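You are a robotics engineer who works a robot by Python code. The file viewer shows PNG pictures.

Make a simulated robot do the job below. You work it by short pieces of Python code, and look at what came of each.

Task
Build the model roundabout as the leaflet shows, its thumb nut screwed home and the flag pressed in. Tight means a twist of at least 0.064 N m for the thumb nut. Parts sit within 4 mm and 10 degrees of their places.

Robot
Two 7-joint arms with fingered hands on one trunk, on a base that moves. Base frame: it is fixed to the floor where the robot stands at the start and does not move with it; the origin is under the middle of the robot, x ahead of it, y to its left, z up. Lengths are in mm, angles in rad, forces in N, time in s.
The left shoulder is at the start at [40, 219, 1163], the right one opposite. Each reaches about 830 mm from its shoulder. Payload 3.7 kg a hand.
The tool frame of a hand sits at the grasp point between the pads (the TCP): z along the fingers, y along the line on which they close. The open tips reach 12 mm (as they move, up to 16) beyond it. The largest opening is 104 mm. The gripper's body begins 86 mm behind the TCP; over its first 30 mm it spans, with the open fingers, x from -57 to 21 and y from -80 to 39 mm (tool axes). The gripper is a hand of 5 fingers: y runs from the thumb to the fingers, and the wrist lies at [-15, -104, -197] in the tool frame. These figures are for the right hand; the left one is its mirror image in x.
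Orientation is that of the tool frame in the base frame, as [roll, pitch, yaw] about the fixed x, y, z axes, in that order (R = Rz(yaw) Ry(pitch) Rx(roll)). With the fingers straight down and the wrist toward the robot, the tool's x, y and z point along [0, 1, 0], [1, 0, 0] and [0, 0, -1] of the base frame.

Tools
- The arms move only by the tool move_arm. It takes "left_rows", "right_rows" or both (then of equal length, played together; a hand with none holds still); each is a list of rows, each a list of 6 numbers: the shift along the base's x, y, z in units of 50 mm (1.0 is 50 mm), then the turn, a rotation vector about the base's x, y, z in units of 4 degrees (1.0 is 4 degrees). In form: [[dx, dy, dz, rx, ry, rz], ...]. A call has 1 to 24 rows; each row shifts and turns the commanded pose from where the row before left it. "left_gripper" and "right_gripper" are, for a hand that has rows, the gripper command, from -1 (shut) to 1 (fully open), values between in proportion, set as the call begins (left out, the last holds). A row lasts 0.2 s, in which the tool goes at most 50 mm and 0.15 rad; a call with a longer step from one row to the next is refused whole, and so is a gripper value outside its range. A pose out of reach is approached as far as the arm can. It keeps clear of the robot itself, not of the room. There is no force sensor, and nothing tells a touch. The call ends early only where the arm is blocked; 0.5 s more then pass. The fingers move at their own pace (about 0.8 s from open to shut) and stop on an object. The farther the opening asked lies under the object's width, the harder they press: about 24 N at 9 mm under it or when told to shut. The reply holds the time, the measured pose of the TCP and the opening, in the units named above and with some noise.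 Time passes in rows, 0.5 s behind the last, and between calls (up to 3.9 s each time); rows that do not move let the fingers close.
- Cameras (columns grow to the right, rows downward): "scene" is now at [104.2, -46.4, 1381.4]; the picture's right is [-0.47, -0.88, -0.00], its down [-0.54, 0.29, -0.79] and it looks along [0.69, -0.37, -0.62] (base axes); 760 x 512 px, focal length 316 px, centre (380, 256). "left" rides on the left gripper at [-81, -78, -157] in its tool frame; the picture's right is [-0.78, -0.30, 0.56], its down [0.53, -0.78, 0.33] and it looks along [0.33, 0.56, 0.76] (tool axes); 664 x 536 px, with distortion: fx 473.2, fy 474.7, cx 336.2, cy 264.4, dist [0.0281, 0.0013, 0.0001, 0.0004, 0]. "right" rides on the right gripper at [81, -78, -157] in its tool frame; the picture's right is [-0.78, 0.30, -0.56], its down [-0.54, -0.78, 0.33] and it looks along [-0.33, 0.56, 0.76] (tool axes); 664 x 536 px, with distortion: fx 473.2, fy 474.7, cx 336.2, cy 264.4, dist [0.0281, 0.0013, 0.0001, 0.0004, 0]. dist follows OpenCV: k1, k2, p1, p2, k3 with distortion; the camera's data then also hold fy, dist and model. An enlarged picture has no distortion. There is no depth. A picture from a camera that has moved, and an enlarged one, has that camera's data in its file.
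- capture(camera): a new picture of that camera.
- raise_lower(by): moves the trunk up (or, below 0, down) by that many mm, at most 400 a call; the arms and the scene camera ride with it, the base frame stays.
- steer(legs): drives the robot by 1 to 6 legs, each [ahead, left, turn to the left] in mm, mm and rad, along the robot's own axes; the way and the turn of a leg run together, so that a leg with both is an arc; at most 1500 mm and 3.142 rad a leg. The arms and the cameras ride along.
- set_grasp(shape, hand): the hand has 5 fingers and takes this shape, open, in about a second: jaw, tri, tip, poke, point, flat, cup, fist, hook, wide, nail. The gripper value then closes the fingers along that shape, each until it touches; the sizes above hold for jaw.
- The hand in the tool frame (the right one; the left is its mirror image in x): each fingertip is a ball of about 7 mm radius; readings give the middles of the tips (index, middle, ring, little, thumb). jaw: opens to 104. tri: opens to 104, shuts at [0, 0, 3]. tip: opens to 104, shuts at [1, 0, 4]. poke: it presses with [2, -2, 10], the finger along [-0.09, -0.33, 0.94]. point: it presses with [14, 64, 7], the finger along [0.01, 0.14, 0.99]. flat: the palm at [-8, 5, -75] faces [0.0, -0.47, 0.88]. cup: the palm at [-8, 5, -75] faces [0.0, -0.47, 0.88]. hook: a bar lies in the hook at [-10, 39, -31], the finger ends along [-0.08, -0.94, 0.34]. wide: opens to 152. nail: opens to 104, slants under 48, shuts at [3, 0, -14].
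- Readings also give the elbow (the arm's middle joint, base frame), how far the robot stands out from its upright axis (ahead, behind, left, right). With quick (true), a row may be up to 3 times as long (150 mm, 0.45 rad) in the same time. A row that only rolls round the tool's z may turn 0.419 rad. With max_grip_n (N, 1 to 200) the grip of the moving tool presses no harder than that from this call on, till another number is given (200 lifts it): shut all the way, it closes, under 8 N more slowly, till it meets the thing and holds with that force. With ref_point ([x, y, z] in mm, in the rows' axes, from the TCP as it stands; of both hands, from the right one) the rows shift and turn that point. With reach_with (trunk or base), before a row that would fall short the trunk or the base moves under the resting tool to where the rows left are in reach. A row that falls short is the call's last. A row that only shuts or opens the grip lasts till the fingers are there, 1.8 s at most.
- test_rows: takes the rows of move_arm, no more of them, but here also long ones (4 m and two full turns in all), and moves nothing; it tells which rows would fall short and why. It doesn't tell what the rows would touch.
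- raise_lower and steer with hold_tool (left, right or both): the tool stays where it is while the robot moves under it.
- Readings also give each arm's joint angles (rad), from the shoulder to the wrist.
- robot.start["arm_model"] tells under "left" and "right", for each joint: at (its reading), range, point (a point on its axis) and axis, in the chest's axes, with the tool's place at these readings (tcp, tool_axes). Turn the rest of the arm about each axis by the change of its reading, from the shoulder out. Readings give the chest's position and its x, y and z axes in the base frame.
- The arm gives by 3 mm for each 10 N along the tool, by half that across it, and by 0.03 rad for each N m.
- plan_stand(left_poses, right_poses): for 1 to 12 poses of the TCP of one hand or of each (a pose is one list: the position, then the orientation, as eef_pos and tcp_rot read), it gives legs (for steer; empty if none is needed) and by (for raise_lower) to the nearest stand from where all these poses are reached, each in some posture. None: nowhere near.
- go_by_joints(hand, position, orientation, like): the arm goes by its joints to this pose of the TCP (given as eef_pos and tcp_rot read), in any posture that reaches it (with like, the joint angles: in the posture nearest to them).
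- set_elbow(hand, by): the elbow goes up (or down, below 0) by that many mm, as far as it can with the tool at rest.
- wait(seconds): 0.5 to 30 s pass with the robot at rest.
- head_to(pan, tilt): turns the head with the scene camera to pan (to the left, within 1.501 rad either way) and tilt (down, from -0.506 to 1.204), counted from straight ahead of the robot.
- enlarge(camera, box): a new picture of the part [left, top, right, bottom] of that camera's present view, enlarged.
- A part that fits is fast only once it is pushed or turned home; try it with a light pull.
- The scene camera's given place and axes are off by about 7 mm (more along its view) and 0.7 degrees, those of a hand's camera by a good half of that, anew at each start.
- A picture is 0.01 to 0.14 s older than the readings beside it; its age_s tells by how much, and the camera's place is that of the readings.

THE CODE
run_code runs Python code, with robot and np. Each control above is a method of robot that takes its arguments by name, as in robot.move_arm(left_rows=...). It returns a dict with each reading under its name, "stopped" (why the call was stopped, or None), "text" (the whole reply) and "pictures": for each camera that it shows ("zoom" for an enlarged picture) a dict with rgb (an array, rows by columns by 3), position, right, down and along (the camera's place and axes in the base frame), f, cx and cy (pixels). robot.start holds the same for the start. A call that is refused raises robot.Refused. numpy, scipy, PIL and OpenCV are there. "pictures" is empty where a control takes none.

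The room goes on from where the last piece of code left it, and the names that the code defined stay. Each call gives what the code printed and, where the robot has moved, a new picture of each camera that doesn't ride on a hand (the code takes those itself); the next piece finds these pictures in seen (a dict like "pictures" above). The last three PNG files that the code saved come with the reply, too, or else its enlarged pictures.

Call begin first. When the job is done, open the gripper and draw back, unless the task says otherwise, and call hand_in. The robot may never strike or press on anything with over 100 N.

Request:
begin()

```text
The code runs in /workdir/runs/start0.
time: 0.0
left_eef_pos: [534.8, 17.9, 1123.9]
left_tcp_rot: [-3.139, -0.001, 1.571]
left_grip_width: 103.6
left_shape: jaw
left_fingertips: [[-6.6, 58.0, 2.1], [10.9, 57.8, 4.2], [28.1, 59.2, -0.6], [43.1, 56.7, -19.9], [-0.1, -58.7, 1.9]]
left_joint angles: [1.763, 0.309, -1.304, 1.576, -2.005, 1.681, -1.957]
left_elbow: [341.4, 299.2, 1225.7]
right_eef_pos: [408.8, -372.0, 1058.7]
right_tcp_rot: [-3.139, -0.003, 1.569]
right_grip_width: 103.5
right_shape: jaw
right_fingertips: [[6.0, 57.9, 2.4], [-11.1, 59.4, 3.7], [-28.6, 58.8, 0.1], [-43.1, 56.9, -18.1], [-0.5, -59.8, 2.0]]
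right_joint angles: [0.552, 1.44, -0.127, 2.157, 1.339, -1.459, 0.602]
right_elbow: [82.4, -533.9, 1134.3]
trunk travel left (down, up): [-400.0, 71.0]
robot x, y, heading: [-0.5, 1.3, -0.001]
stands out: [611.0, 344.0, 364.0, 606.0]
chest position: [2.2, -1.1, 1161.6]
chest axes: [[1.0, 0.0, -0.0018], [0.0, 1.0, 0.0017], [0.0018, -0.0017, 1.0]]
head pan, tilt: [-0.494, 0.663]
at 0 s; pictures: scene
```

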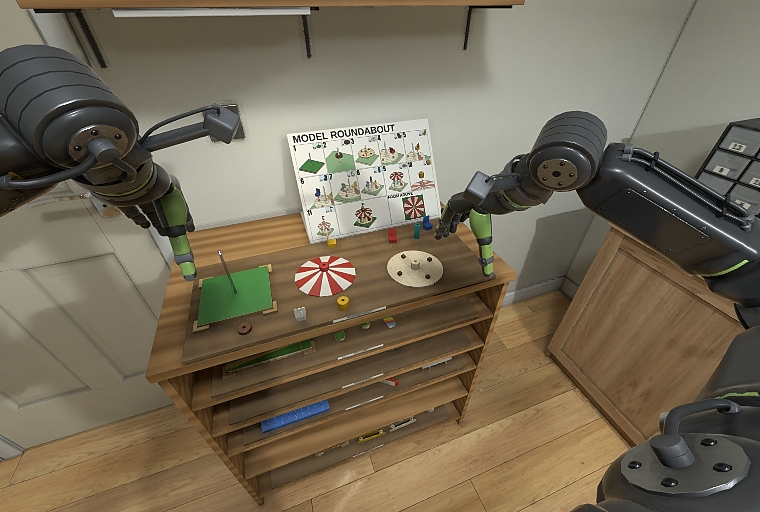

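```python
print(robot.start.keys())
print(robot.start['pictures'].keys())
from PIL import Image
import cv2
def save(p,name):
    Image.fromarray(p['rgb']).save(name)
r=robot.enlarge(camera='scene',box=[280,110,450,250])
print(r['text'])
z=r['pictures']['zoom']; print(z['rgb'].shape); save(z,'leaf.png')
r=robot.enlarge(camera='scene',box=[180,230,330,350]); save(r['pictures']['zoom'],'a.png')
r=robot.enlarge(camera='scene',box=[310,205,460,325]); save(r['pictures']['zoom'],'b.png')
print(robot.start['arm_model'])
```

```text
dict_keys(['stopped', 'text', 'time', 'left_eef_pos', 'left_tcp_rot', 'left_grip_width', 'left_shape', 'left_fingertips', 'left_joint angles', 'left_elbow', 'right_eef_pos', 'right_tcp_rot', 'right_grip_width', 'right_shape', 'right_fingertips', 'right_joint angles', 'right_elbow', 'trunk travel left (down, up)', 'robot x, y, heading', 'stands out', 'chest position', 'chest axes', 'head pan, tilt', 'pictures', 'arm_model'])
dict_keys(['scene', 'right', 'left'])
3.66 times; it has an f, cx and cy of its own
(512, 760, 3)
{'left': {'at': [1.76226, 0.30962, -1.30394, 1.57673, -2.00469, 1.68075, -1.95704], 'range': [[-1.15192, 2.96706], [-0.40143, 2.56563], [-2.56563, 2.56563], [0.03491, 2.51327], [-2.86234, 2.86234], [-2.00713, 2.00713], [-3.00197, 3.00197]], 'point': [[37.9, 152.6, 0.4], [37.9, 221.1, 0.3], [126.8, 250.2, 17.6], [339.1, 299.5, 64.5], [379.6, 219.3, 97.7], [425.9, 36.1, 160.6], [459.1, 36.0, 116.8]], 'axis': [[0.0, -1.0, 0.0017], [-0.192, 0.0017, 0.9814], [-0.9347, -0.305, -0.1824], [0.2641, -0.2528, -0.9308], [-0.2322, 0.92, -0.3157], [0.7383, 0.378, 0.5585], [-0.6039, 0.0018, 0.7971]], 'slides': [False, False, False, False, False, False, False], 'tcp': [530.8, 20.7, -36.3], 'tool_axes': [[-0.0001, 1.0, -0.0024], [1.0, 0.0001, 0.0026],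 [0.0026, -0.0024, -1.0]]}, 'right': {'at': [0.55205, 1.44077, -0.12776, 2.15775, 1.33797, -1.45962, 0.60179], 'range': [[-1.15192, 2.96706], [-0.40143, 2.56563], [-2.56563, 2.56563], [0.03491, 2.51327], [-2.86234, 2.86234], [-2.00713, 2.00713], [-3.00197, 3.00197]], 'point': [[37.9, -148.6, 0.9], [37.9, -217.2, 1.0], [44.4, -311.5, -9.3], [77.7, -531.4, -25.1], [156.4, -494.9, 15.6], [299.8, -382.7, 96.2], [333.0, -382.8, 52.4]], 'axis': [[0.0, -1.0, 0.0017], [-0.8505, -0.0009, -0.5259], [0.0682, -0.9917, -0.1086], [-0.4088, -0.1271, 0.9037], [0.72, 0.5636, 0.405], [0.4513, -0.8235, 0.3437], [0.6038, -0.0018, -0.7971]], 'slides': [False, False, False, False, False, False, False], 'tcp': [404.7, -368.2, -100.8], 'tool_axes': [[0.0, 1.0, -0.0023], [1.0, 0.0, 0.0025], [0.0025, -0.0023, -1.0]]}}
at 0 s; pictures: leaf.png, a.png, b.png
```

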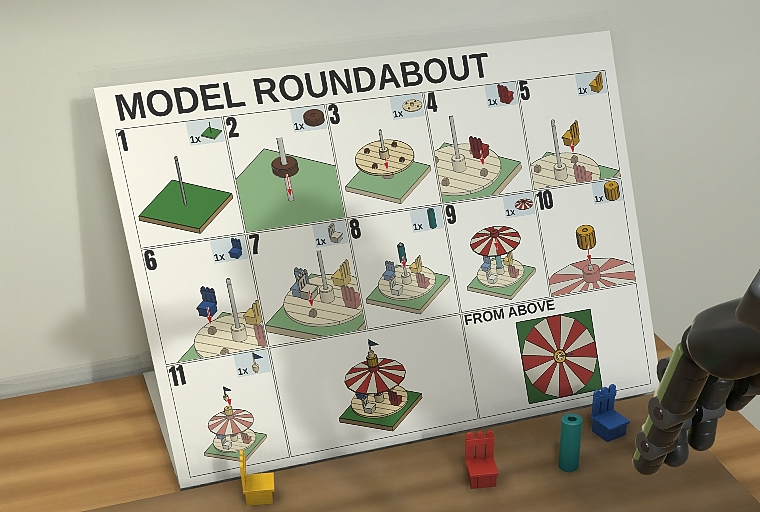

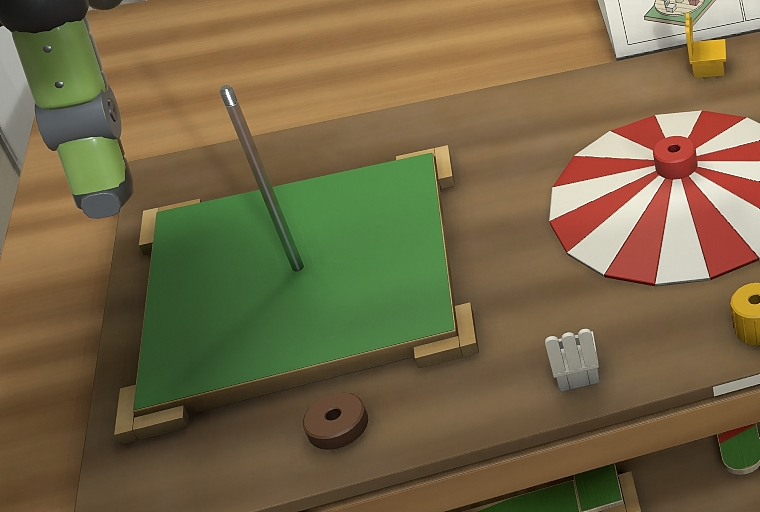

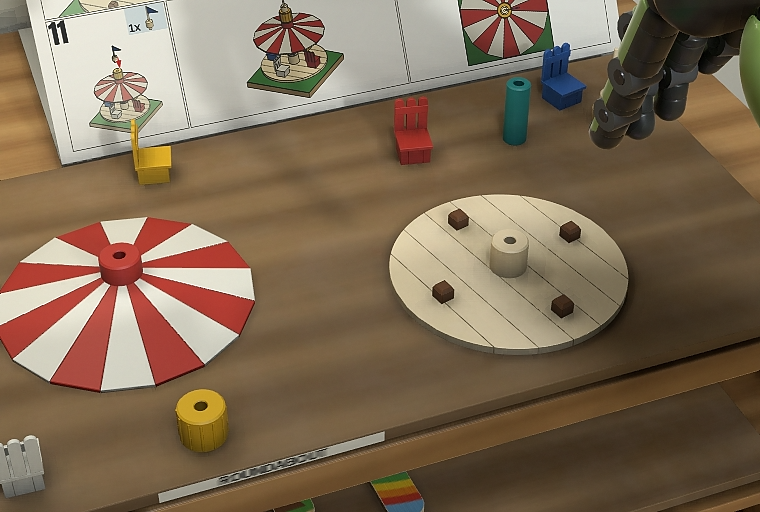

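```python
def zoom(cam,box,name):
    r=robot.enlarge(camera=cam,box=box); z=r['pictures']['zoom']; save(z,name); return z
zoom('scene',[290,135,365,185],'a.png')
zoom('scene',[365,125,440,175],'b.png')
zoom('scene',[295,165,385,225],'c.png')
```

```text
at 0 s; pictures: a.png, b.png, c.png
```

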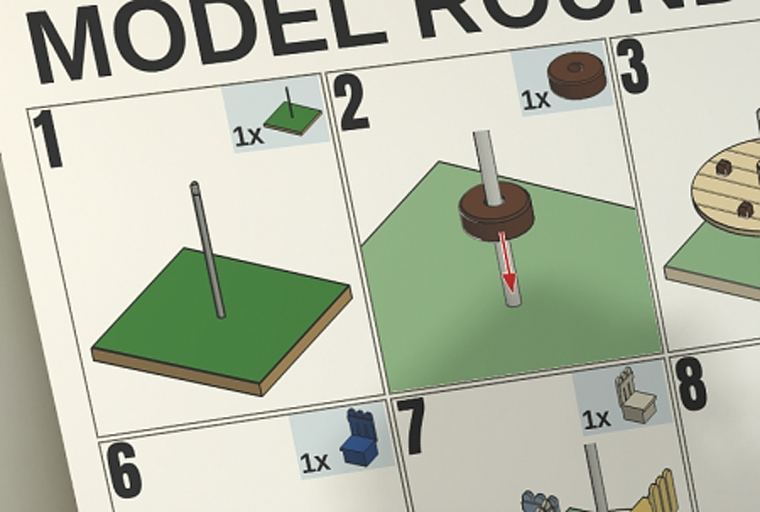

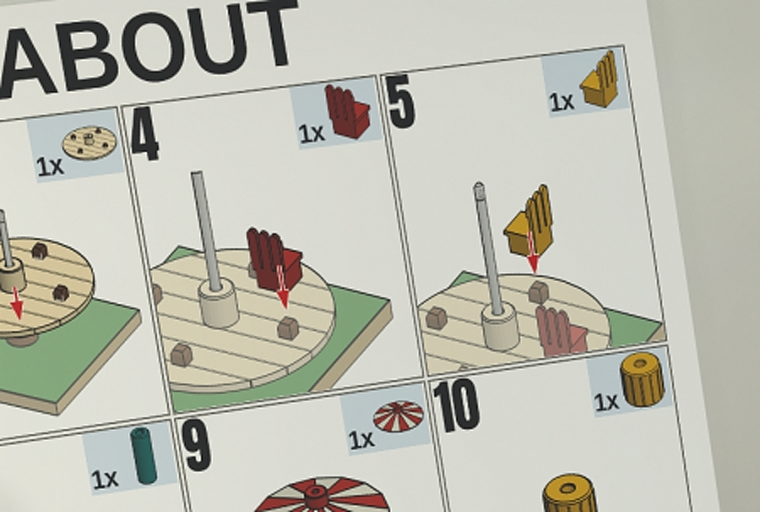

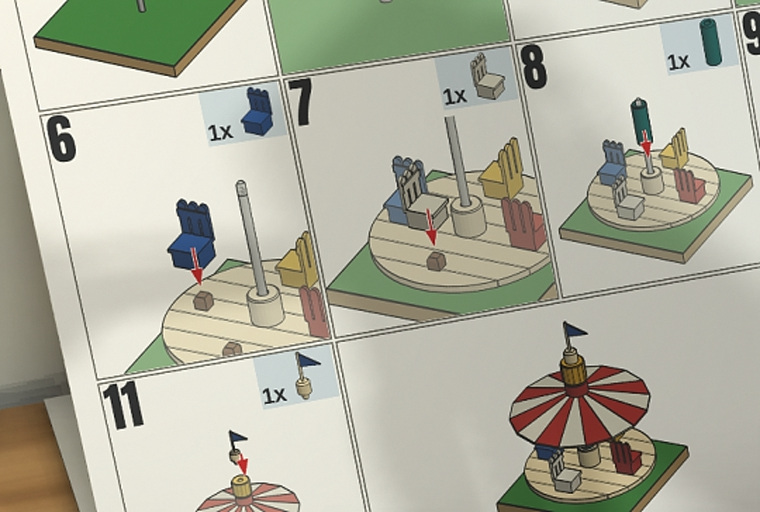

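```python
zoom('scene',[355,160,445,228],'a.png')
save(robot.start['pictures']['left'],'b.png')
save(robot.start['pictures']['right'],'c.png')
for k,v in robot.start['pictures'].items():
    print(k,{a:b for a,b in v.items() if a!='rgb'})
```

```text
scene {'position': array([ 104.2,  -46.4, 1381.4]), 'right': array([-4.744e-01, -8.803e-01, -6.000e-04]), 'down': array([-0.5437,  0.2936, -0.7862]), 'along': array([ 0.6923, -0.3727, -0.618 ]), 'f': 315.6, 'cx': 380.0, 'cy': 256.0, 'age_s': 0.033}
right {'position': array([ 330.9, -292.3, 1215.8]), 'right': array([ 0.2959, -0.7776,  0.5548]), 'down': array([-0.7775, -0.5335, -0.3331]), 'along': array([ 0.5549, -0.3327, -0.7624]), 'f': 473.2, 'cx': 336.2, 'cy': 264.4, 'fy': 474.7, 'dist': array([0.0281, 0.0013, 0.0001, 0.0004, 0.    ]), 'model': 'radial', 'age_s': 0.012}
left {'position': array([ 456.4,  -64.9, 1280.7]), 'right': array([-0.2958, -0.7755, -0.5578]), 'down': array([-0.7773,  0.5348, -0.3313]), 'along': array([ 0.5553,  0.3356, -0.761 ]), 'f': 473.2, 'cx': 336.2, 'cy': 264.4, 'fy': 474.7, 'dist': array([0.0281, 0.0013, 0.0001, 0.0004, 0.    ]), 'model': 'radial', 'age_s': 0.043}
at 0 s; pictures: a.png, b.png, c.png
```

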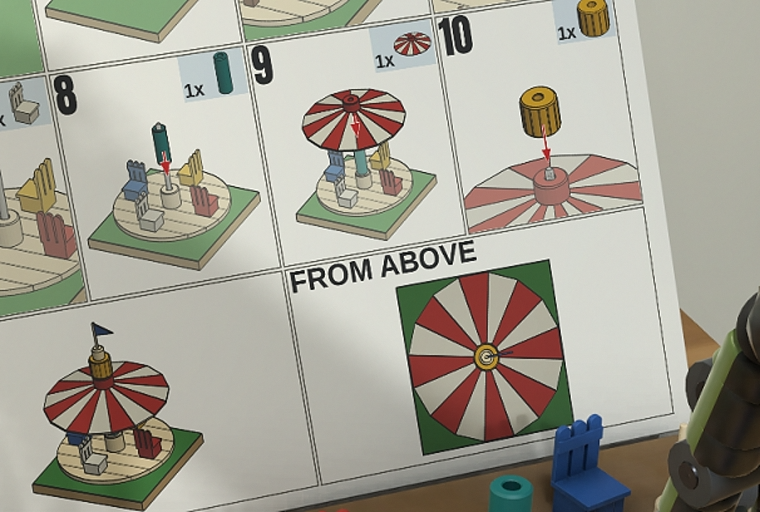

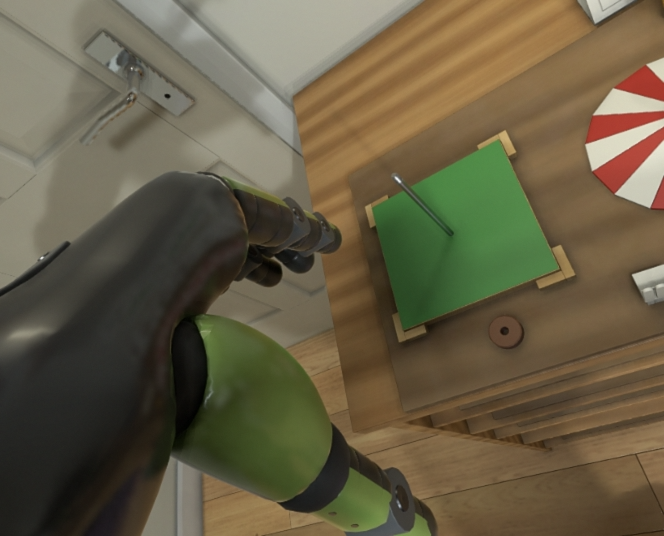

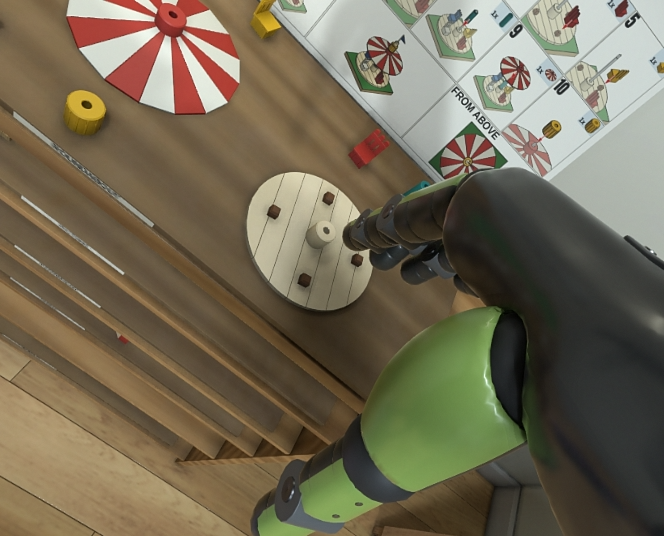

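```python
from scipy.spatial.transform import Rotation as Rot
np.set_printoptions(precision=1,suppress=True,linewidth=160)
def ray(p,uv):
    u,v=uv
    fy=p.get('fy',p['f'])
    if 'dist' in p and p['dist'] is not None:
        K=np.array([[p['f'],0,p['cx']],[0,fy,p['cy']],[0,0,1.]])
        x,y=cv2.undistortPoints(np.array([[[u,v]]],float),K,np.array(p['dist'],float))[0,0]
    else:
        x=(u-p['cx'])/p['f']; y=(v-p['cy'])/fy
    d=x*np.array(p['right'])+y*np.array(p['down'])+np.array(p['along'])
    return np.array(p['position'],float),d/np.linalg.norm(d)
def proj(p,X):
    X=np.atleast_2d(np.array(X,float))-p['position']
    c=np.c_[X@p['right'],X@p['down'],X@p['along']]
    x=c[:,0]/c[:,2];y=c[:,1]/c[:,2]
    if 'dist' in p and p['dist'] is not None:
        k1,k2,p1,p2,k3=p['dist'];r2=x*x+y*y;s=1+k1*r2+k2*r2*r2+k3*r2**3
        x,y=x*s+2*p1*x*y+p2*(r2+2*x*x),y*s+p1*(r2+2*y*y)+2*p2*x*y
    o=np.c_[p['cx']+p['f']*x,p['cy']+p.get('fy',p['f'])*y]
    return o[0] if len(o)==1 else o
def tri(*obs):
    A=np.zeros((3,3));b=np.zeros(3);rs=[]
    for p,uv in obs:
        o,d=ray(p,uv);M=np.eye(3)-np.outer(d,d);A+=M;b+=M@o;rs.append((o,M))
    X=np.linalg.solve(A,b)
    return X,[round(float(np.linalg.norm(M@(X-o))),1) for o,M in rs]
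def onz(p,uv,z):
    o,d=ray(p,uv);return o+d*(z-o[2])/d[2]
S=robot.start['pictures']
za=zoom('scene',[180,230,330,350],'a.png');zb=zoom('scene',[310,205,460,325],'a.png')
print('pole foot',tri((za,(297,269)),(S['left'],(452,234))))
print('pole top',tri((za,(227,90)),(S['left'],(395,176))))
print('washer',tri((za,(333,413)),(S['left'],(505,331))))
print('deck hub',tri((zb,(510,240)),(S['right'],(326,231))))
print('roof hub',tri((zb,(119,255)),(S['right'],(174,14))))
print('nut',tri((zb,(201,406)),(S['right'],(86,104))))
zoom('scene',[410,190,530,300],'a.png');
```

```text
pole foot (array([702.6,  -6.9, 877.5]), [6.4, 6.4])
pole top (array([707.1,  -6.4, 992.3]), [5.9, 5.9])
washer (array([593.7,  -5.7, 878.5]), [5.2, 5.2])
deck hub (array([ 600.6, -415.6,  882.2]), [1.5, 1.5])
roof hub (array([ 687.5, -205.4,  892.6]), [0.9, 0.9])
nut (array([ 564.4, -202.9,  882.8]), [0.0, 0.0])
at 0 s; pictures: a.png
```

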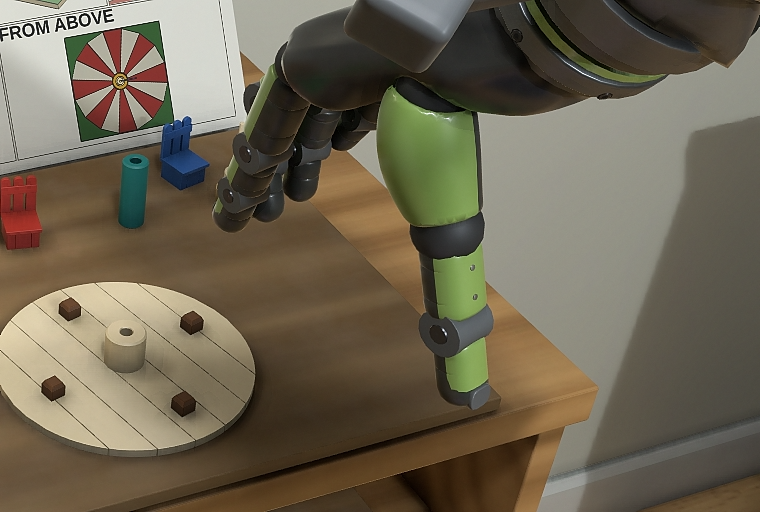

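```python
r=robot.move_arm(right_rows=[[-0.3,-0.8,0.5,0,0,0]]*3)
print(r['text'])
zoom('scene',[390,190,530,300],'a.png');
zoom('scene',[140,200,340,370],'b.png');
```

```text
time: 2.0
left_eef_pos: [534.9, 18.0, 1123.8]
left_tcp_rot: [-3.139, -0.001, 1.571]
left_grip_width: 103.6
left_shape: jaw
left_fingertips: [[-6.6, 58.0, 2.1], [10.9, 57.8, 4.2], [28.1, 59.2, -0.6], [43.1, 56.7, -19.9], [-0.1, -58.7, 1.9]]
left_joint angles: [1.763, 0.309, -1.304, 1.573, -2.004, 1.679, -1.96]
left_elbow: [341.4, 299.2, 1225.7]
right_eef_pos: [362.1, -490.7, 1134.5]
right_tcp_rot: [-3.139, -0.003, 1.569]
right_grip_width: 103.8
right_shape: jaw
right_fingertips: [[6.0, 57.9, 2.4], [-11.1, 59.4, 3.7], [-28.6, 58.8, 0.1], [-43.1, 56.9, -18.1], [-0.5, -59.8, 2.0]]
right_joint angles: [0.791, 1.95, -0.464, 1.861, 1.866, -1.187, 0.117]
right_elbow: [-22.1, -516.6, 1251.0]
right joints allow a turn about the tool's z of: [3.316, -1.222]
trunk travel left (down, up): [-400.0, 71.0]
robot x, y, heading: [-0.5, 1.3, -0.001]
stands out: [611.0, 344.0, 363.0, 583.0]
chest position: [0.8, -3.3, 1162.2]
chest axes: [[1.0, 0.0, -0.0013], [0.0, 1.0, 0.0019], [0.0013, -0.0019, 1.0]]
head pan, tilt: [-0.494, 0.663]
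at 2 s; pictures: scene, a.png, b.png
```

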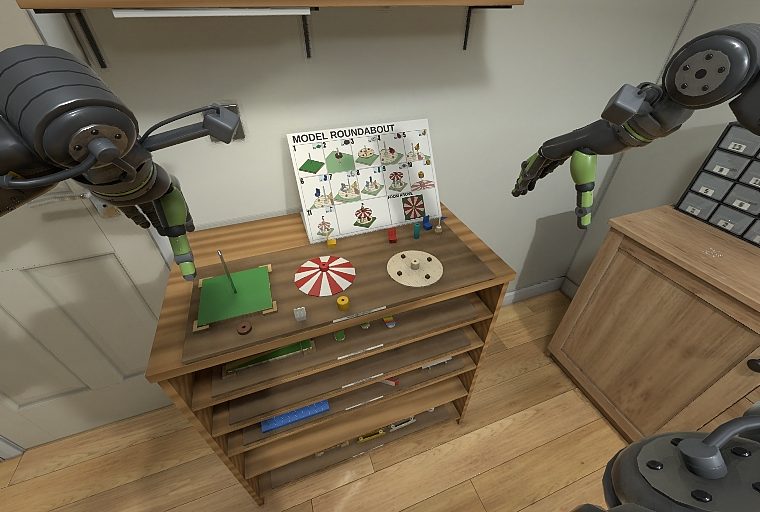

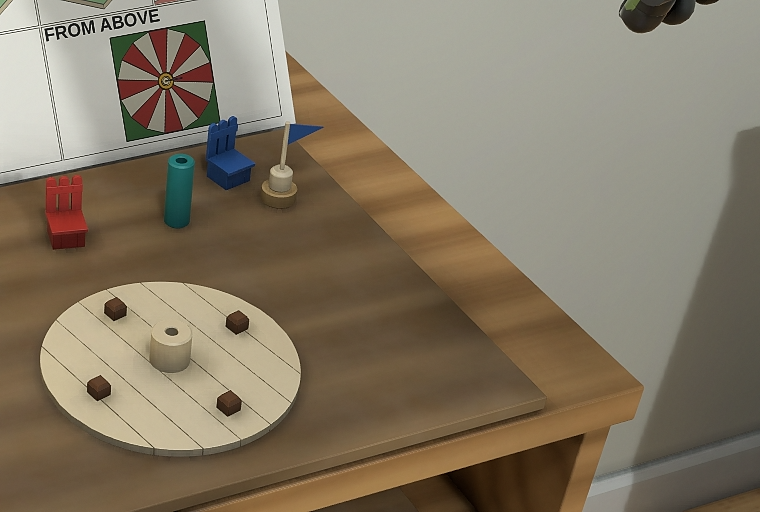

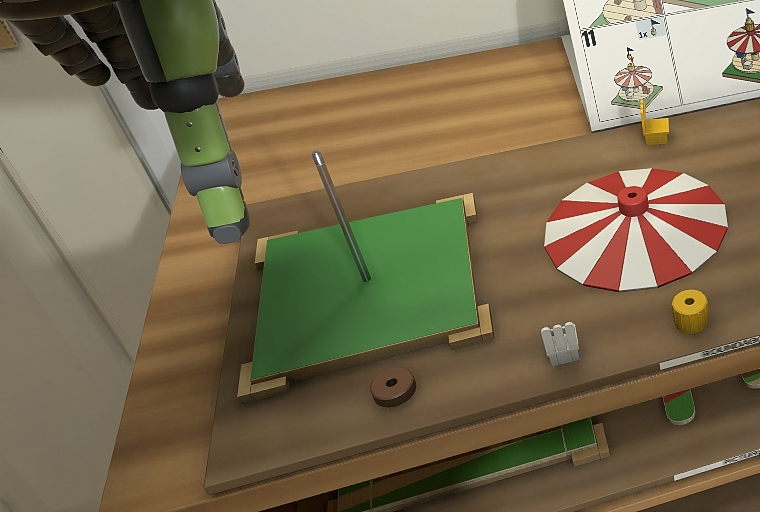

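```python
r=robot.set_grasp(shape='tri',hand='right'); print(r['right_fingertips'],r['right_grip_width'])
r=robot.head_to(pan=0,tilt=1.2)
print(r['pictures'].keys())
p=robot.capture(camera='right')['pictures']['right']; save(p,'a.png')
```

```text
[[8.6, 57.5, 3.4], [-8.8, 58.5, 3.7], [-25.5, -7.6, -49.2], [-36.3, -10.3, -55.8], [-0.5, -59.8, 2.0]] 102.0
dict_keys([])
at 4 s; pictures: scene, a.png
```

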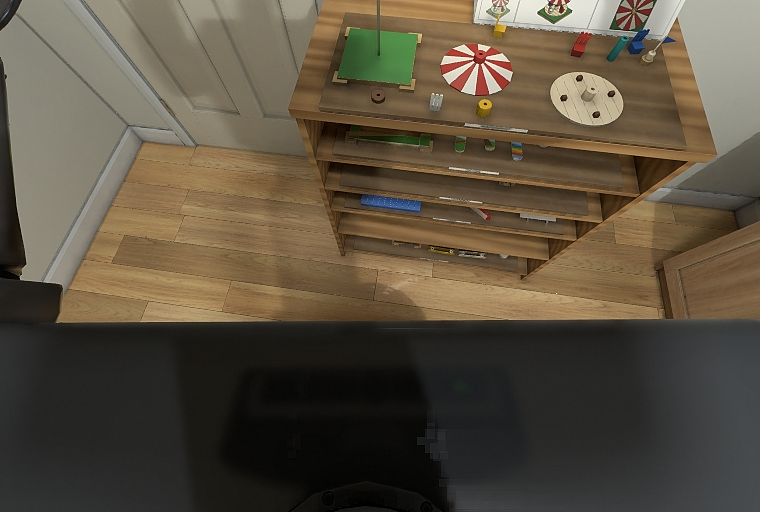

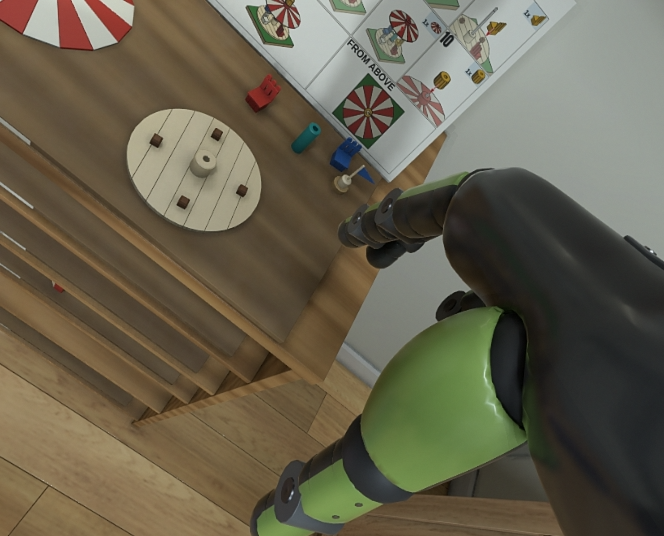

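```python
s=seen['scene']
for n,uv,z in [('top FL',(289,108),850),('top FR',(716,154),850),('foot L',(342,255),0),('foot R',(524,279),0),('cab',(658,265),0),('chest edge',(380,322),0),('wallL',(134,140),0),('wallL2',(60,290),0)]:
    print(n,onz(s,uv,z))
for n,uv,z in [('washer',(378,95),868),('white',(436,103),870),('nut',(485,104),882),('roof',(481,54),892),('deck',(590,91),882),('yellow',(499,32),870),('red',(578,51),870),('tube',(613,57),860),('blue',(637,48),870),('flag',(648,57),870)]:
    print(n,onz(s,uv,z))
print(s['position'])
D=[np.pi,0,np.pi/2]
poses=[[700,-7,1020]+D,[700,-7,880]+D,[590,-7,865]+D,[600,-415,875]+D,[730,-560,875]+D,[790,-260,875]+D]
print(robot.plan_stand(right_poses=poses)['text'])
```

```text
top FL [593.9 183.9 850. ]
top FR [ 478.  -639.2  850. ]
foot L [605.3 173.6   0. ]
foot R [ 490.9 -636.8    0. ]
cab [  556.5 -1249.4     0. ]
chest edge [302.2   0.1   0. ]
wallL [1262.8 1309.4    0. ]
wallL2 [ 441.1 1401.7    0. ]
washer [608.8   2.6 868. ]
white [ 585.3 -111.5  870. ]
nut [ 569.7 -202.2  882. ]
roof [ 692.4 -205.7  892. ]
deck [ 602.8 -410.5  882. ]
yellow [ 791.4 -263.2  870. ]
red [ 731.1 -423.2  870. ]
tube [ 726.2 -503.2  860. ]
blue [ 740.  -551.2  870. ]
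flag [ 712.6 -566.4  870. ]
[  80.7   -2.6 1339.7]
legs: [[225.0, -75.0, 0.0]]
by: 0.0
at 4 s; pictures: scene
```

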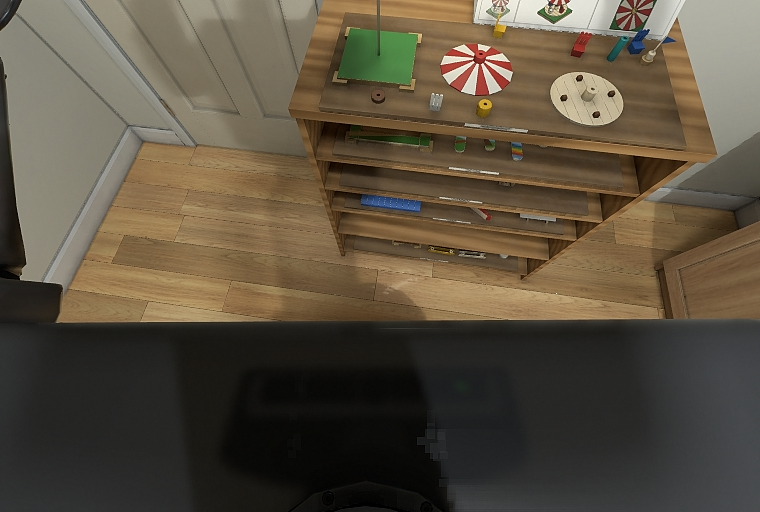

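```python
ST={}
def upd(r):
    for k,v in r.items():
        if k not in('pictures','text'): ST[k]=v
    if r.get('stopped'): print('STOPPED:',r['stopped'])
    return r
def P(h): return np.array(ST[h+'_eef_pos'],float)
def RM(h): return Rot.from_euler('xyz',ST[h+'_tcp_rot']).as_matrix()
def Rz(a): return Rot.from_euler('z',a,degrees=True).as_matrix()
def Ry(a): return Rot.from_euler('y',a,degrees=True).as_matrix()
def Rx(a): return Rot.from_euler('x',a,degrees=True).as_matrix()
R0=np.array([[0,1,0],[1,0,0],[0,0,-1.]]).T
def eul(R): return list(Rot.from_matrix(R).as_euler('xyz'))
def mkrows(p0,Ra,p1,Rb,step=30,rstep=6):
    d=np.array(p1,float)-p0; rv=np.degrees(Rot.from_matrix(Rb@Ra.T).as_rotvec())
    n=int(max(1,np.ceil(np.linalg.norm(d)/step),np.ceil(np.linalg.norm(rv)/rstep)))
    return [list(np.r_[d/n/50,rv/n/4])]*n
def play(h,rows,**kw):
    for i in range(0,len(rows),24):
        r=upd(robot.move_arm(**{h+'_rows':rows[i:i+24]},**kw))
        if r.get('stopped'): print(r['text'][:600]); break
    return r
def go(h,p=None,R=None,step=30,rstep=6,g=None,**kw):
    p=P(h) if p is None else np.array(p,float); R=RM(h) if R is None else R
    if g is not None: kw[h+'_gripper']=g
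    r=play(h,mkrows(P(h),RM(h),p,R,step,rstep),**kw)
    e=P(h)-p; a=np.degrees(Rot.from_matrix(RM(h)@R.T).as_rotvec())
    if np.linalg.norm(e)>3 or np.linalg.norm(a)>1.5: print('go: off by',e,a)
    return r
def rel(h,d,rv=(0,0,0),step=30,rstep=6,g=None,**kw):
    d=np.array(d,float);rv=np.array(rv,float)
    n=int(max(1,np.ceil(np.linalg.norm(d)/step),np.ceil(np.linalg.norm(rv)/rstep)))
    if g is not None: kw[h+'_gripper']=g
    return play(h,[list(np.r_[d/n/50,rv/n/4])]*n,**kw)
def test(h,p,R):
    return robot.test_rows(**{h+'_rows':mkrows(P(h),RM(h),p,R,100,20)})['text']
def cap(c,name=None):
    r=upd(robot.capture(camera=c)); p=r['pictures'][c]
    if name: save(p,name)
    return p
r=upd(robot.wait(seconds=0.5))
print(test('left',[380,260,1060],R0))
r=go('left',[380,260,1060],R0)
r=go('right',[340,-400,1080],R0)
print(r['text'])
r=robot.capture(camera='right'); print(r.keys(), r['text'])
```

```text
every row is in reach
left fingertips at the last pose, as now bent (base frame): [[437.0, 254.0, 1058.0], [438.0, 271.0, 1057.0], [439.0, 288.0, 1061.0], [436.0, 303.0, 1080.0], [320.0, 260.0, 1059.0]]
time: 9.8
left_eef_pos: [378.6, 260.1, 1060.6]
left_tcp_rot: [-3.139, -0.001, 1.571]
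left_grip_width: 103.5
left_shape: jaw
left_fingertips: [[-6.6, 58.0, 2.1], [10.9, 57.8, 4.2], [28.1, 59.2, -0.6], [43.1, 56.7, -19.9], [-0.1, -58.7, 1.9]]
left_joint angles: [1.574, 1.311, -1.15, 2.402, -1.826, 1.55, -2.084]
left_elbow: [138.5, 520.9, 1169.4]
right_eef_pos: [339.4, -402.0, 1081.0]
right_tcp_rot: [-3.139, -0.003, 1.569]
right_grip_width: 102.0
right_shape: tri
right_fingertips: [[8.6, 57.5, 3.4], [-8.8, 58.5, 3.7], [-25.6, -7.9, -54.6], [-36.0, -9.8, -60.2], [0.2, -60.1, 2.2]]
right_joint angles: [0.815, 2.026, -0.581, 2.246, 1.719, -1.0, 0.459]
right_elbow: [-43.4, -507.9, 1263.6]
right joints allow a turn about the tool's z of: [2.793, -1.92]
trunk travel left (down, up): [-400.0, 71.0]
robot x, y, heading: [-0.5, 1.3, -0.001]
stands out: [454.0, 345.0, 589.0, 583.0]
chest position: [-0.1, -0.3, 1163.1]
chest axes: [[1.0, 0.0, -0.0002], [0.0, 1.0, 0.0004], [0.0002, -0.0004, 1.0]]
head pan, tilt: [0.0, 1.199]
dict_keys(['stopped', 'text', 'taken', 'pictures']) taken
at 10 s; pictures: scene
```

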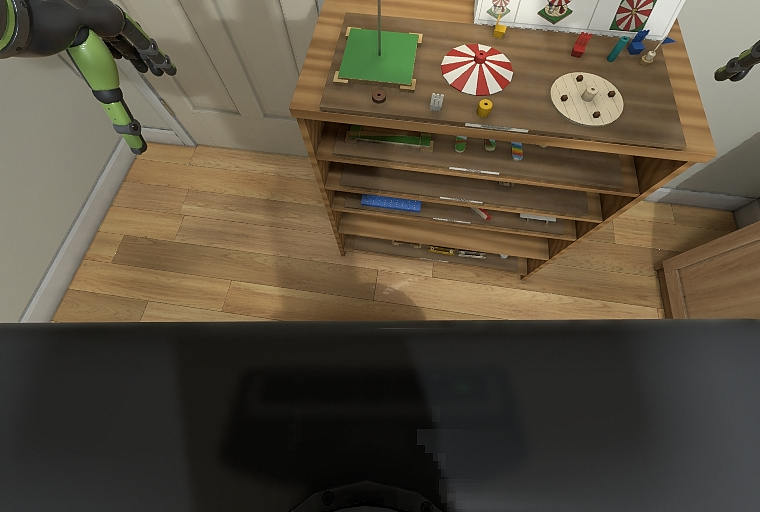

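```python
r=upd(robot.steer(legs=[[190,-50,0],[0,0,-0.14]]))
print(r['text'])
r=upd(robot.head_to(pan=-0.15,tilt=0.8))
```

```text
time: 12.3
left_eef_pos: [602.4, 156.1, 1061.3]
left_tcp_rot: [-3.139, -0.003, 1.434]
left_grip_width: 103.5
left_shape: jaw
left_fingertips: [[-6.6, 58.0, 2.1], [10.9, 57.8, 4.2], [28.1, 59.2, -0.6], [43.1, 56.7, -19.9], [-0.1, -58.7, 1.9]]
left_joint angles: [1.574, 1.309, -1.148, 2.4, -1.824, 1.552, -2.082]
left_elbow: [402.0, 445.0, 1172.1]
right_eef_pos: [471.7, -494.3, 1081.0]
right_tcp_rot: [3.138, 0.005, 1.434]
right_grip_width: 102.0
right_shape: tri
right_fingertips: [[8.6, 57.5, 3.4], [-8.8, 58.5, 3.7], [-25.6, -7.9, -54.6], [-36.0, -9.8, -60.2], [0.2, -60.1, 2.2]]
right_joint angles: [0.813, 2.026, -0.576, 2.251, 1.71, -1.0, 0.466]
right_elbow: [79.2, -550.8, 1261.8]
trunk travel left (down, up): [-400.0, 72.0]
robot x, y, heading: [190.1, -51.1, -0.137]
stands out: [454.0, 345.0, 589.0, 583.0]
chest position: [191.9, -49.8, 1161.4]
chest axes: [[0.9905, -0.1375, 0.0003], [0.1375, 0.9905, 0.0001], [-0.0003, -0.0001, 1.0]]
head pan, tilt: [0.0, 1.199]
at 14 s; pictures: scene
```

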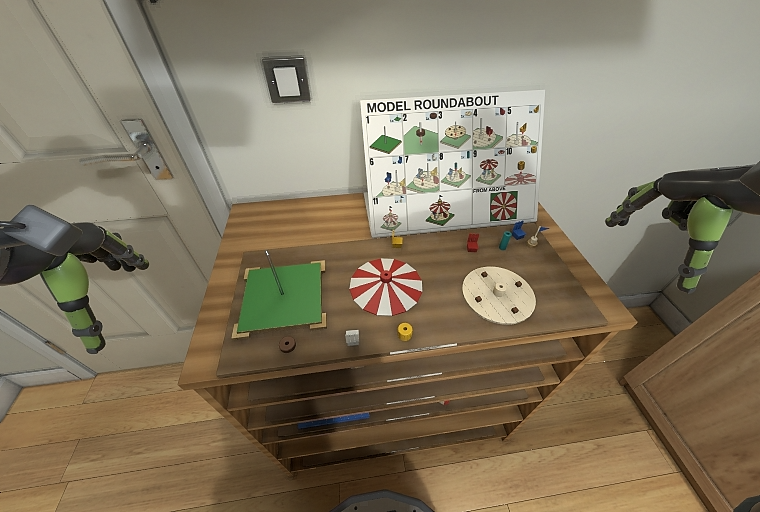

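```python
CAL=[]
def calshot(c):
    r=upd(robot.wait(seconds=0.5))
    p=cap(c); p['cam']=c
    if c!='scene': p['P']=P(c);p['R']=RM(c)
    CAL.append(p); return p
poses=[([560,-400,1040],Rz(-8)@R0),([600,-330,1020],Rz(25)@R0),([560,-250,1030],Rz(-30)@R0),([580,-330,1060],Rz(10)@Ry(-25)@R0),([600,-400,1020],Rz(50)@Ry(-10)@R0),([600,-250,1030],Rz(5)@Rx(20)@R0)]
for p,R in poses:
    t=test('right',p,R); print(t[:120])
```

```text
every row is in reach
right fingertips at the last pose, as now bent (base frame): [[620.0, -399.0, 1037.0], [618.0, -41
every row is in reach
right fingertips at the last pose, as now bent (base frame): [[650.0, -297.0, 1017.0], [658.0, -31
every row is in reach
right fingertips at the last pose, as now bent (base frame): [[616.0, -271.0, 1027.0], [607.0, -28
every row is in reach
right fingertips at the last pose, as now bent (base frame): [[632.0, -312.0, 1082.0], [637.0, -32
every row is in reach
right fingertips at the last pose, as now bent (base frame): [[631.0, -350.0, 1027.0], [646.0, -36
every row is in reach
right fingertips at the last pose, as now bent (base frame): [[658.0, -235.0, 1031.0], [660.0, -25
at 14 s; pictures: scene
```

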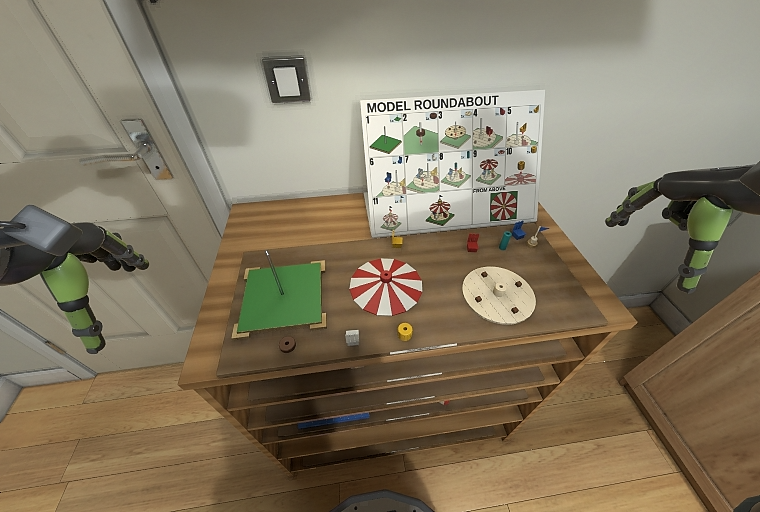

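```python
def sheet(ps,name,cols=3,sc=0.6):
    ims=[cv2.resize(p['rgb'] if isinstance(p,dict) else p,None,fx=sc,fy=sc,interpolation=cv2.INTER_AREA) for p in ps]
    h=max(i.shape[0] for i in ims);w=max(i.shape[1] for i in ims)
    rows=(len(ims)+cols-1)//cols
    o=np.zeros((rows*h,cols*w,3),np.uint8)
    for k,i in enumerate(ims): o[(k//cols)*h:(k//cols)*h+i.shape[0],(k%cols)*w:(k%cols)*w+i.shape[1]]=i
    Image.fromarray(o).save(name)
for p,R in poses:
    go('right',p,R); q=calshot('right'); print(P('right'),ST['right_tcp_rot'],ST['right_elbow'])
sheet(CAL,'a.png')
np.set_printoptions(precision=4)
for q in CAL:
    C=np.c_[q['right'],q['down'],q['along']]
    print(q['R'].T@(q['position']-q['P']),(q['R'].T@C).T.ravel())
np.set_printoptions(precision=1)
```

```text
[ 561.6 -400.5 1040.9] [3.136, 0.0, 1.431] [274.3, -570.5, 1080.7]
[ 600.9 -329.1 1017.8] [-3.135, -0.003, 2.006] [325.4, -540.6, 1048.2]
[ 559.1 -250.2 1030.8] [3.138, 0.007, 1.052] [429.0, -496.3, 1168.8]
go: off by [ -8.9  40.3 -13.6] [  2.2  12.7 -19.7]
[ 571.  -289.7 1046.4] [2.926, -0.038, 1.394] [330.5, -564.0, 1175.7]
[ 599.3 -400.2 1018.6] [2.965, -0.001, 2.442] [238.4, -587.7, 1161.7]
[ 600.8 -249.7 1032. ] [-3.14, -0.347, 1.665] [321.0, -568.3, 1176.5]
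[  81.8781  -77.4994 -156.5359] [-0.7757  0.2975 -0.5566 -0.5357 -0.7768  0.3312 -0.3338  0.555   0.7619]
[  80.31    -79.0622 -158.542 ] [-0.7776  0.2946 -0.5553 -0.5331 -0.7773  0.334  -0.3333  0.5557  0.7617]
[  81.8733  -77.7844 -157.1574] [-0.7774  0.2938 -0.5562 -0.5327 -0.7778  0.3335 -0.3346  0.5556  0.7612]
[  79.7142  -77.3781 -157.5718] [-0.7762  0.2963 -0.5566 -0.5344 -0.7777  0.3313 -0.3347  0.5546  0.7619]
[  81.0322  -77.2302 -157.8413] [-0.7759  0.2942 -0.558  -0.5337 -0.7777  0.3323 -0.3361  0.5556  0.7605]
[  79.8462  -77.2759 -157.6254] [-0.7755  0.2962 -0.5575 -0.5347 -0.7779  0.3302 -0.3358  0.5542  0.7617]
at 30 s; pictures: scene, a.png
```

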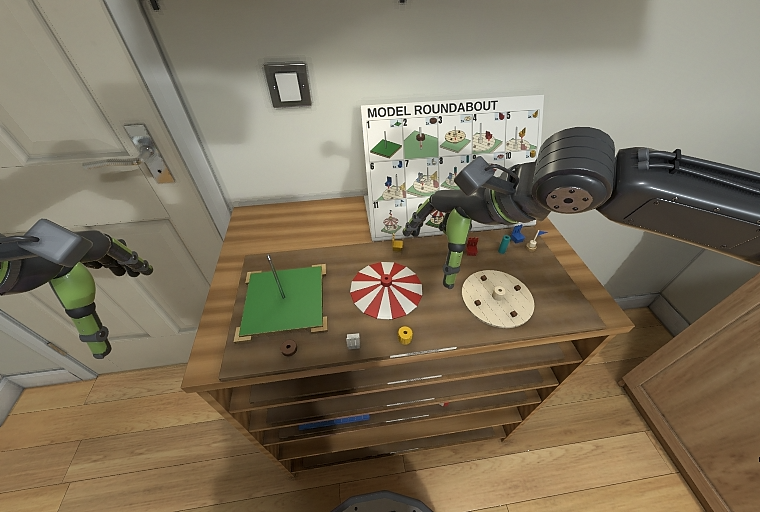

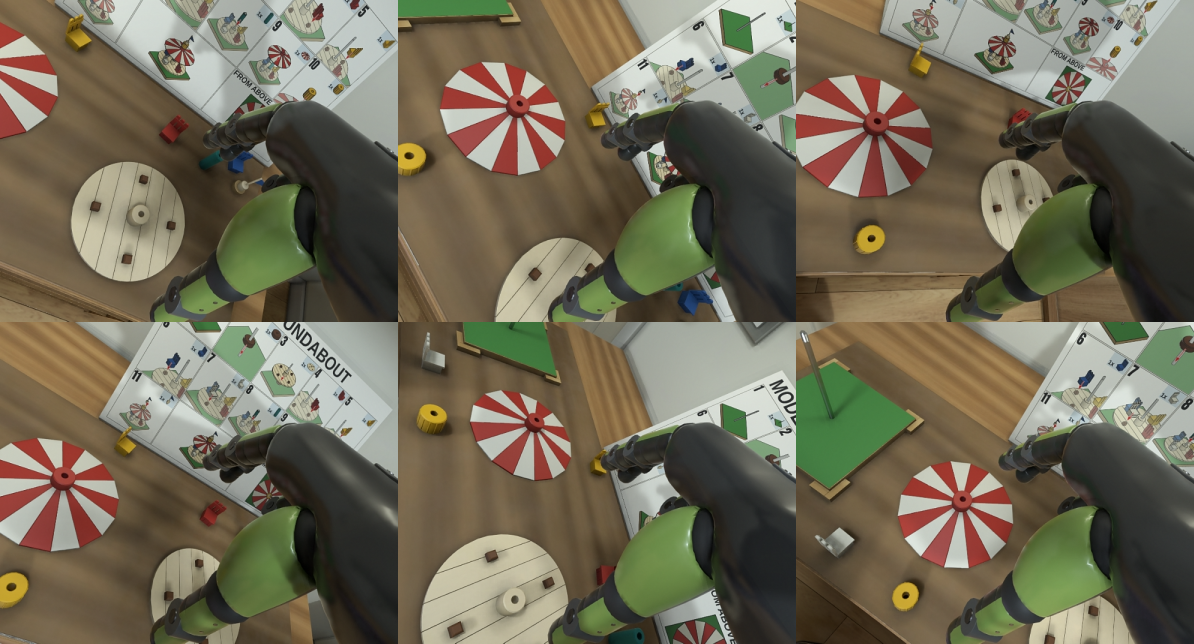

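```python
np.set_printoptions(precision=4)
for i in range(5):
    r=upd(robot.wait(seconds=0.5)); p=cap('right')
    print(P('right'),ST['right_tcp_rot'],p['position'],p['along'],ST['chest position'],ST['right_joint angles'])
for i in range(3):
    p=cap('right'); print(p['position'],p['along'])
np.set_printoptions(precision=1)
```

```text
[ 600.7 -249.7 1031.9] [-3.14, -0.347, 1.667] [ 522.  -235.7 1207.5] [ 0.5558 -0.0042 -0.8314] [192.8, -50.0, 1173.1] [1.564, 1.108, -1.415, 2.203, 1.326, -1.049, 1.054]
[ 600.7 -249.8 1032. ] [-3.14, -0.347, 1.667] [ 522.  -235.7 1207.5] [ 0.5559 -0.0042 -0.8313] [192.8, -50.0, 1173.1] [1.564, 1.108, -1.415, 2.203, 1.326, -1.049, 1.054]
[ 600.7 -249.7 1032. ] [-3.14, -0.347, 1.667] [ 522.  -235.7 1207.5] [ 0.5559 -0.0042 -0.8313] [192.8, -50.0, 1173.1] [1.564, 1.108, -1.415, 2.203, 1.326, -1.049, 1.054]
[ 600.7 -249.7 1032. ] [-3.14, -0.347, 1.667] [ 522.  -235.7 1207.5] [ 0.5559 -0.0042 -0.8313] [192.8, -50.0, 1173.1] [1.564, 1.108, -1.415, 2.203, 1.326, -1.049, 1.054]
[ 600.7 -249.7 1032. ] [-3.14, -0.347, 1.667] [ 522.  -235.7 1207.5] [ 0.5559 -0.0041 -0.8313] [192.8, -50.0, 1173.1] [1.564, 1.108, -1.415, 2.203, 1.326, -1.049, 1.054]
[ 522.  -235.7 1207.5] [ 0.5559 -0.0041 -0.8313]
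[ 522.  -235.7 1207.5] [ 0.5559 -0.0041 -0.8313]
[ 522.  -235.7 1207.5] [ 0.5559 -0.0041 -0.8313]
at 32 s; pictures: scene
```

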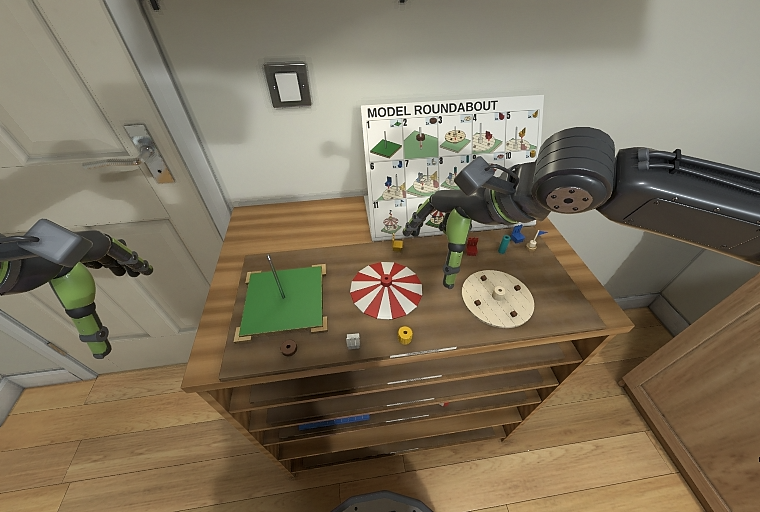

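```python
from scipy.optimize import least_squares
sift=cv2.SIFT_create(nfeatures=4000,contrastThreshold=0.02)
def handmask(c):
    m=np.full((536,664),255,np.uint8)
    poly=np.array([[330,215],[440,160],[520,155],[664,240],[664,536],[230,536],[330,420],[360,350],[420,300],[350,275]])
    if c=='left': poly[:,0]=672-poly[:,0]
    cv2.fillPoly(m,[poly],0); return m
def feats(p):
    if 'kp' in p: return
    g=cv2.cvtColor(p['rgb'],cv2.COLOR_RGB2GRAY)
    m=handmask(p['cam']) if (p['cam']!='scene' and not p.get('zoom')) else None
    kp,de=sift.detectAndCompute(g,m)
    p['kp']=np.array([k.pt for k in kp])-0.25+0.5; p['de']=de   # OpenCV SIFT bias, pixel-edge origin
    fy=p.get('fy',p['f'])
    K=np.array([[p['f'],0,p['cx']],[0,fy,p['cy']],[0,0,1.]])
    p['xn']=cv2.undistortPoints(p['kp'][:,None,:],K,np.array(p.get('dist',np.zeros(5)),float))[:,0]
def CM(p): return np.c_[p['right'],p['down'],p['along']]
def match(a,b,tol=14):
    bf=cv2.BFMatcher(); ms=bf.knnMatch(a['de'],b['de'],k=2); out=[]
    for m,n in ms:
        if m.distance<0.75*n.distance:
            da=CM(a)@np.r_[a['xn'][m.queryIdx],1]; db=CM(b)@np.r_[b['xn'][m.trainIdx],1]
            nn=np.cross(da,db); nn/=np.linalg.norm(nn)
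            t=np.linalg.lstsq(np.c_[da,-db],b['position']-a['position'],rcond=None)[0]
            if abs(nn@(b['position']-a['position']))<tol and 100<t[0]<1200 and 100<t[1]<1200: out.append((m.queryIdx,m.trainIdx))
    return out
def tracks(V):
    for p in V: feats(p)
    par={}
    def f(x):
        while par.setdefault(x,x)!=x: x=par[x]
        return x
    for i in range(len(V)):
        for j in range(i+1,len(V)):
            if np.linalg.norm(V[i]['position']-V[j]['position'])<20: continue
            for a,b in match(V[i],V[j]): par[f((i,a))]=f((j,b))
    G={}
    for x in list(par): G.setdefault(f(x),[]).append(x)
    return [g for g in G.values() if len(set(i for i,_ in g))==len(g)]
def BA(V,T,free=0,minlen=2,verbose=True):
    T=[t for t in T if len(t)>=minlen]
    cams=sorted(set(p['cam'] for p in V)); nV=len(V)
    ti=np.array([k for k,t in enumerate(T) for _ in t]); vi=np.array([i for t in T for i,_ in t]); xn=np.array([V[i]['xn'][a] for t in T for i,a in t])
    fs=np.array([min(V[i]['f'],900) for i in vi])
    def posesf(x):
        Cs=[];Os=[]
        for k,p in enumerate(V):
            e=x[6*cams.index(p['cam']):][:6]
            if free: e=e+x[6*len(cams)+6*k:][:6]
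            Cs.append(CM(p)@Rot.from_rotvec(e[3:]/1000).as_matrix()); Os.append(p['position']+CM(p)@e[:3])
        return np.array(Cs),np.array(Os)
    def solve(x,w):
        Cs,Os=posesf(x); d=np.einsum('nij,nj->ni',Cs[vi],np.c_[xn,np.ones(len(xn))]); d/=np.linalg.norm(d,axis=1)[:,None]
        M=(np.eye(3)-d[:,:,None]*d[:,None,:])*w[:,None,None]
        A=np.zeros((len(T),3,3));b=np.zeros((len(T),3)); np.add.at(A,ti,M); np.add.at(b,ti,np.einsum('nij,nj->ni',M,Os[vi]))
        X=np.linalg.solve(A+1e-9*np.eye(3),b[:,:,None])[:,:,0]
        c=np.einsum('nji,nj->ni',Cs[vi],X[ti]-Os[vi]); return X,(c[:,:2]/c[:,2:]-xn)*fs[:,None]
    x=np.zeros(6*len(cams)+(6*nV if free else 0)); keep=np.ones(len(xn),bool); w=np.ones(len(xn))
    pri=np.r_[np.tile([4,4,4,7,7,7.],len(cams)),np.tile([free,free,free,2*free,2*free,2*free],nV if free else 0)]
    for it,th in enumerate([4,2,1.2,1.2]):
        s=least_squares(lambda x:np.r_[(solve(x,w)[1][keep]).ravel()/0.4,x/pri],x,loss='soft_l1',x_scale=pri); x=s.x
        X,res=solve(x,w); e=np.linalg.norm(res,axis=1); bad=np.zeros(len(T),bool); bad[ti[e>th]]=True; keep=~bad[ti]
    cov=np.linalg.inv(s.jac.T@s.jac)
    if verbose:
        print('tracks',(~bad).sum(),'of',len(T),'rms',np.sqrt((res[keep]**2).mean()),'per view',[int((keep&(vi==k)).sum()) for k in range(nV)])
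        for k,c in enumerate(cams): print(c,np.round(x[6*k:6*k+6],2).tolist(),'+-',np.round(np.sqrt(np.diag(cov))[6*k:6*k+6],2).tolist())
        if free: print(np.array2string(x[6*len(cams):].reshape(-1,6),precision=2))
    return {c:x[6*k:6*k+6] for k,c in enumerate(cams)},X[~bad]
T=tracks(CAL); print(len(T))
E,X=BA(CAL,T); E,X=BA(CAL,T,free=0.5)
```

```text
433
tracks 327 of 433 rms 0.3140713088788397 per view [146, 130, 125, 182, 29, 101]
right [-2.85, 2.44, 7.64, 3.12, 7.79, 3.67] +- [0.37, 0.26, 0.18, 0.57, 0.88, 0.41]
tracks 342 of 433 rms 0.22291707963349242 per view [155, 138, 138, 192, 33, 103]
right [0.26, -1.32, 7.28, -5.31, -0.78, 3.27] +- [1.58, 1.49, 1.84, 2.74, 2.55, 2.93]
[[  0.02   0.17   0.07  -0.47  -0.44  -0.12]
 [ -0.27   0.17   1.12   1.39   1.43  -0.36]
 [  0.87  -0.51  -0.88  -0.84  -0.36  -3.28]
 [-12.54  12.79   6.31  30.26  21.26  11.05]
 [  0.69  -0.69  -1.36  -1.58  -0.59   0.79]
 [ -0.12  -0.08  -0.07   0.02  -0.73  -0.13]]
at 32 s; pictures: none, as the robot has not moved
```

```python
def play(h,rows,**kw):
    for i in range(0,len(rows),24):
        r=upd(robot.move_arm(**{h+'_rows':rows[i:i+24]},**kw))
        t=r['text']
        if r.get('stopped') or not t.startswith('time') or 'short' in t:
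            print('\n'.join(l for l in t.split('\n') if not l.startswith(('left_','right_','chest','head','stands','trunk t','robot x')))); 
            if r.get('stopped') or 'short' in t: break
    return r
poses=[([600,-250,1060],Rz(-8)@Ry(-12)@R0),([610,-330,1000],Rz(0)@Ry(-20)@R0),([640,-400,1000],Rz(20)@Ry(-20)@R0),([600,-300,1000],Rz(20)@Ry(-30)@R0),([640,-220,1020],Rz(-20)@Ry(-10)@R0),([640,-330,1030],Rz(5)@Ry(10)@R0),([600,-450,1020],Rz(-8)@Rx(20)@R0)]
n0=len(CAL)
for p,R in poses:
    go('right',p,R); q=calshot('right'); print(P('right'),ST['right_tcp_rot'],ST['right_joint angles'])
sheet(CAL[n0:],'a.png',cols=4,sc=0.5)
```

```text
[ 600.1 -250.  1059.3] [2.926, 0.0, 1.427] [1.738, 0.862, -1.468, 2.388, 0.953, -1.602, 1.497]
[ 609.8 -331.4 1000.9] [2.798, -0.003, 1.568] [1.504, 1.274, -1.557, 2.421, 0.602, -1.1, 1.258]
[ 640.2 -399.3  999. ] [2.791, 0.002, 1.923] [1.543, 1.431, -1.593, 2.059, 1.316, -0.548, 0.269]
[ 599.4 -300.1 1001.2] [2.62, -0.001, 1.92] [1.4, 1.415, -1.595, 2.421, 0.417, -0.586, 1.129]
[ 640.3 -217.3 1019.3] [2.962, 0.0, 1.222] [1.6, 0.607, -1.484, 2.185, 0.827, -1.778, 1.67]
[ 641.1 -332.3 1029.9] [-2.968, -0.003, 1.656] [1.604, 0.963, -1.358, 1.901, 1.36, -1.433, 0.716]
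[ 597.7 -449.  1019.2] [-3.14, -0.344, 1.435] [1.393, 1.491, -1.265, 1.96, 1.569, -0.974, 0.592]
at 49 s; pictures: scene, a.png
```

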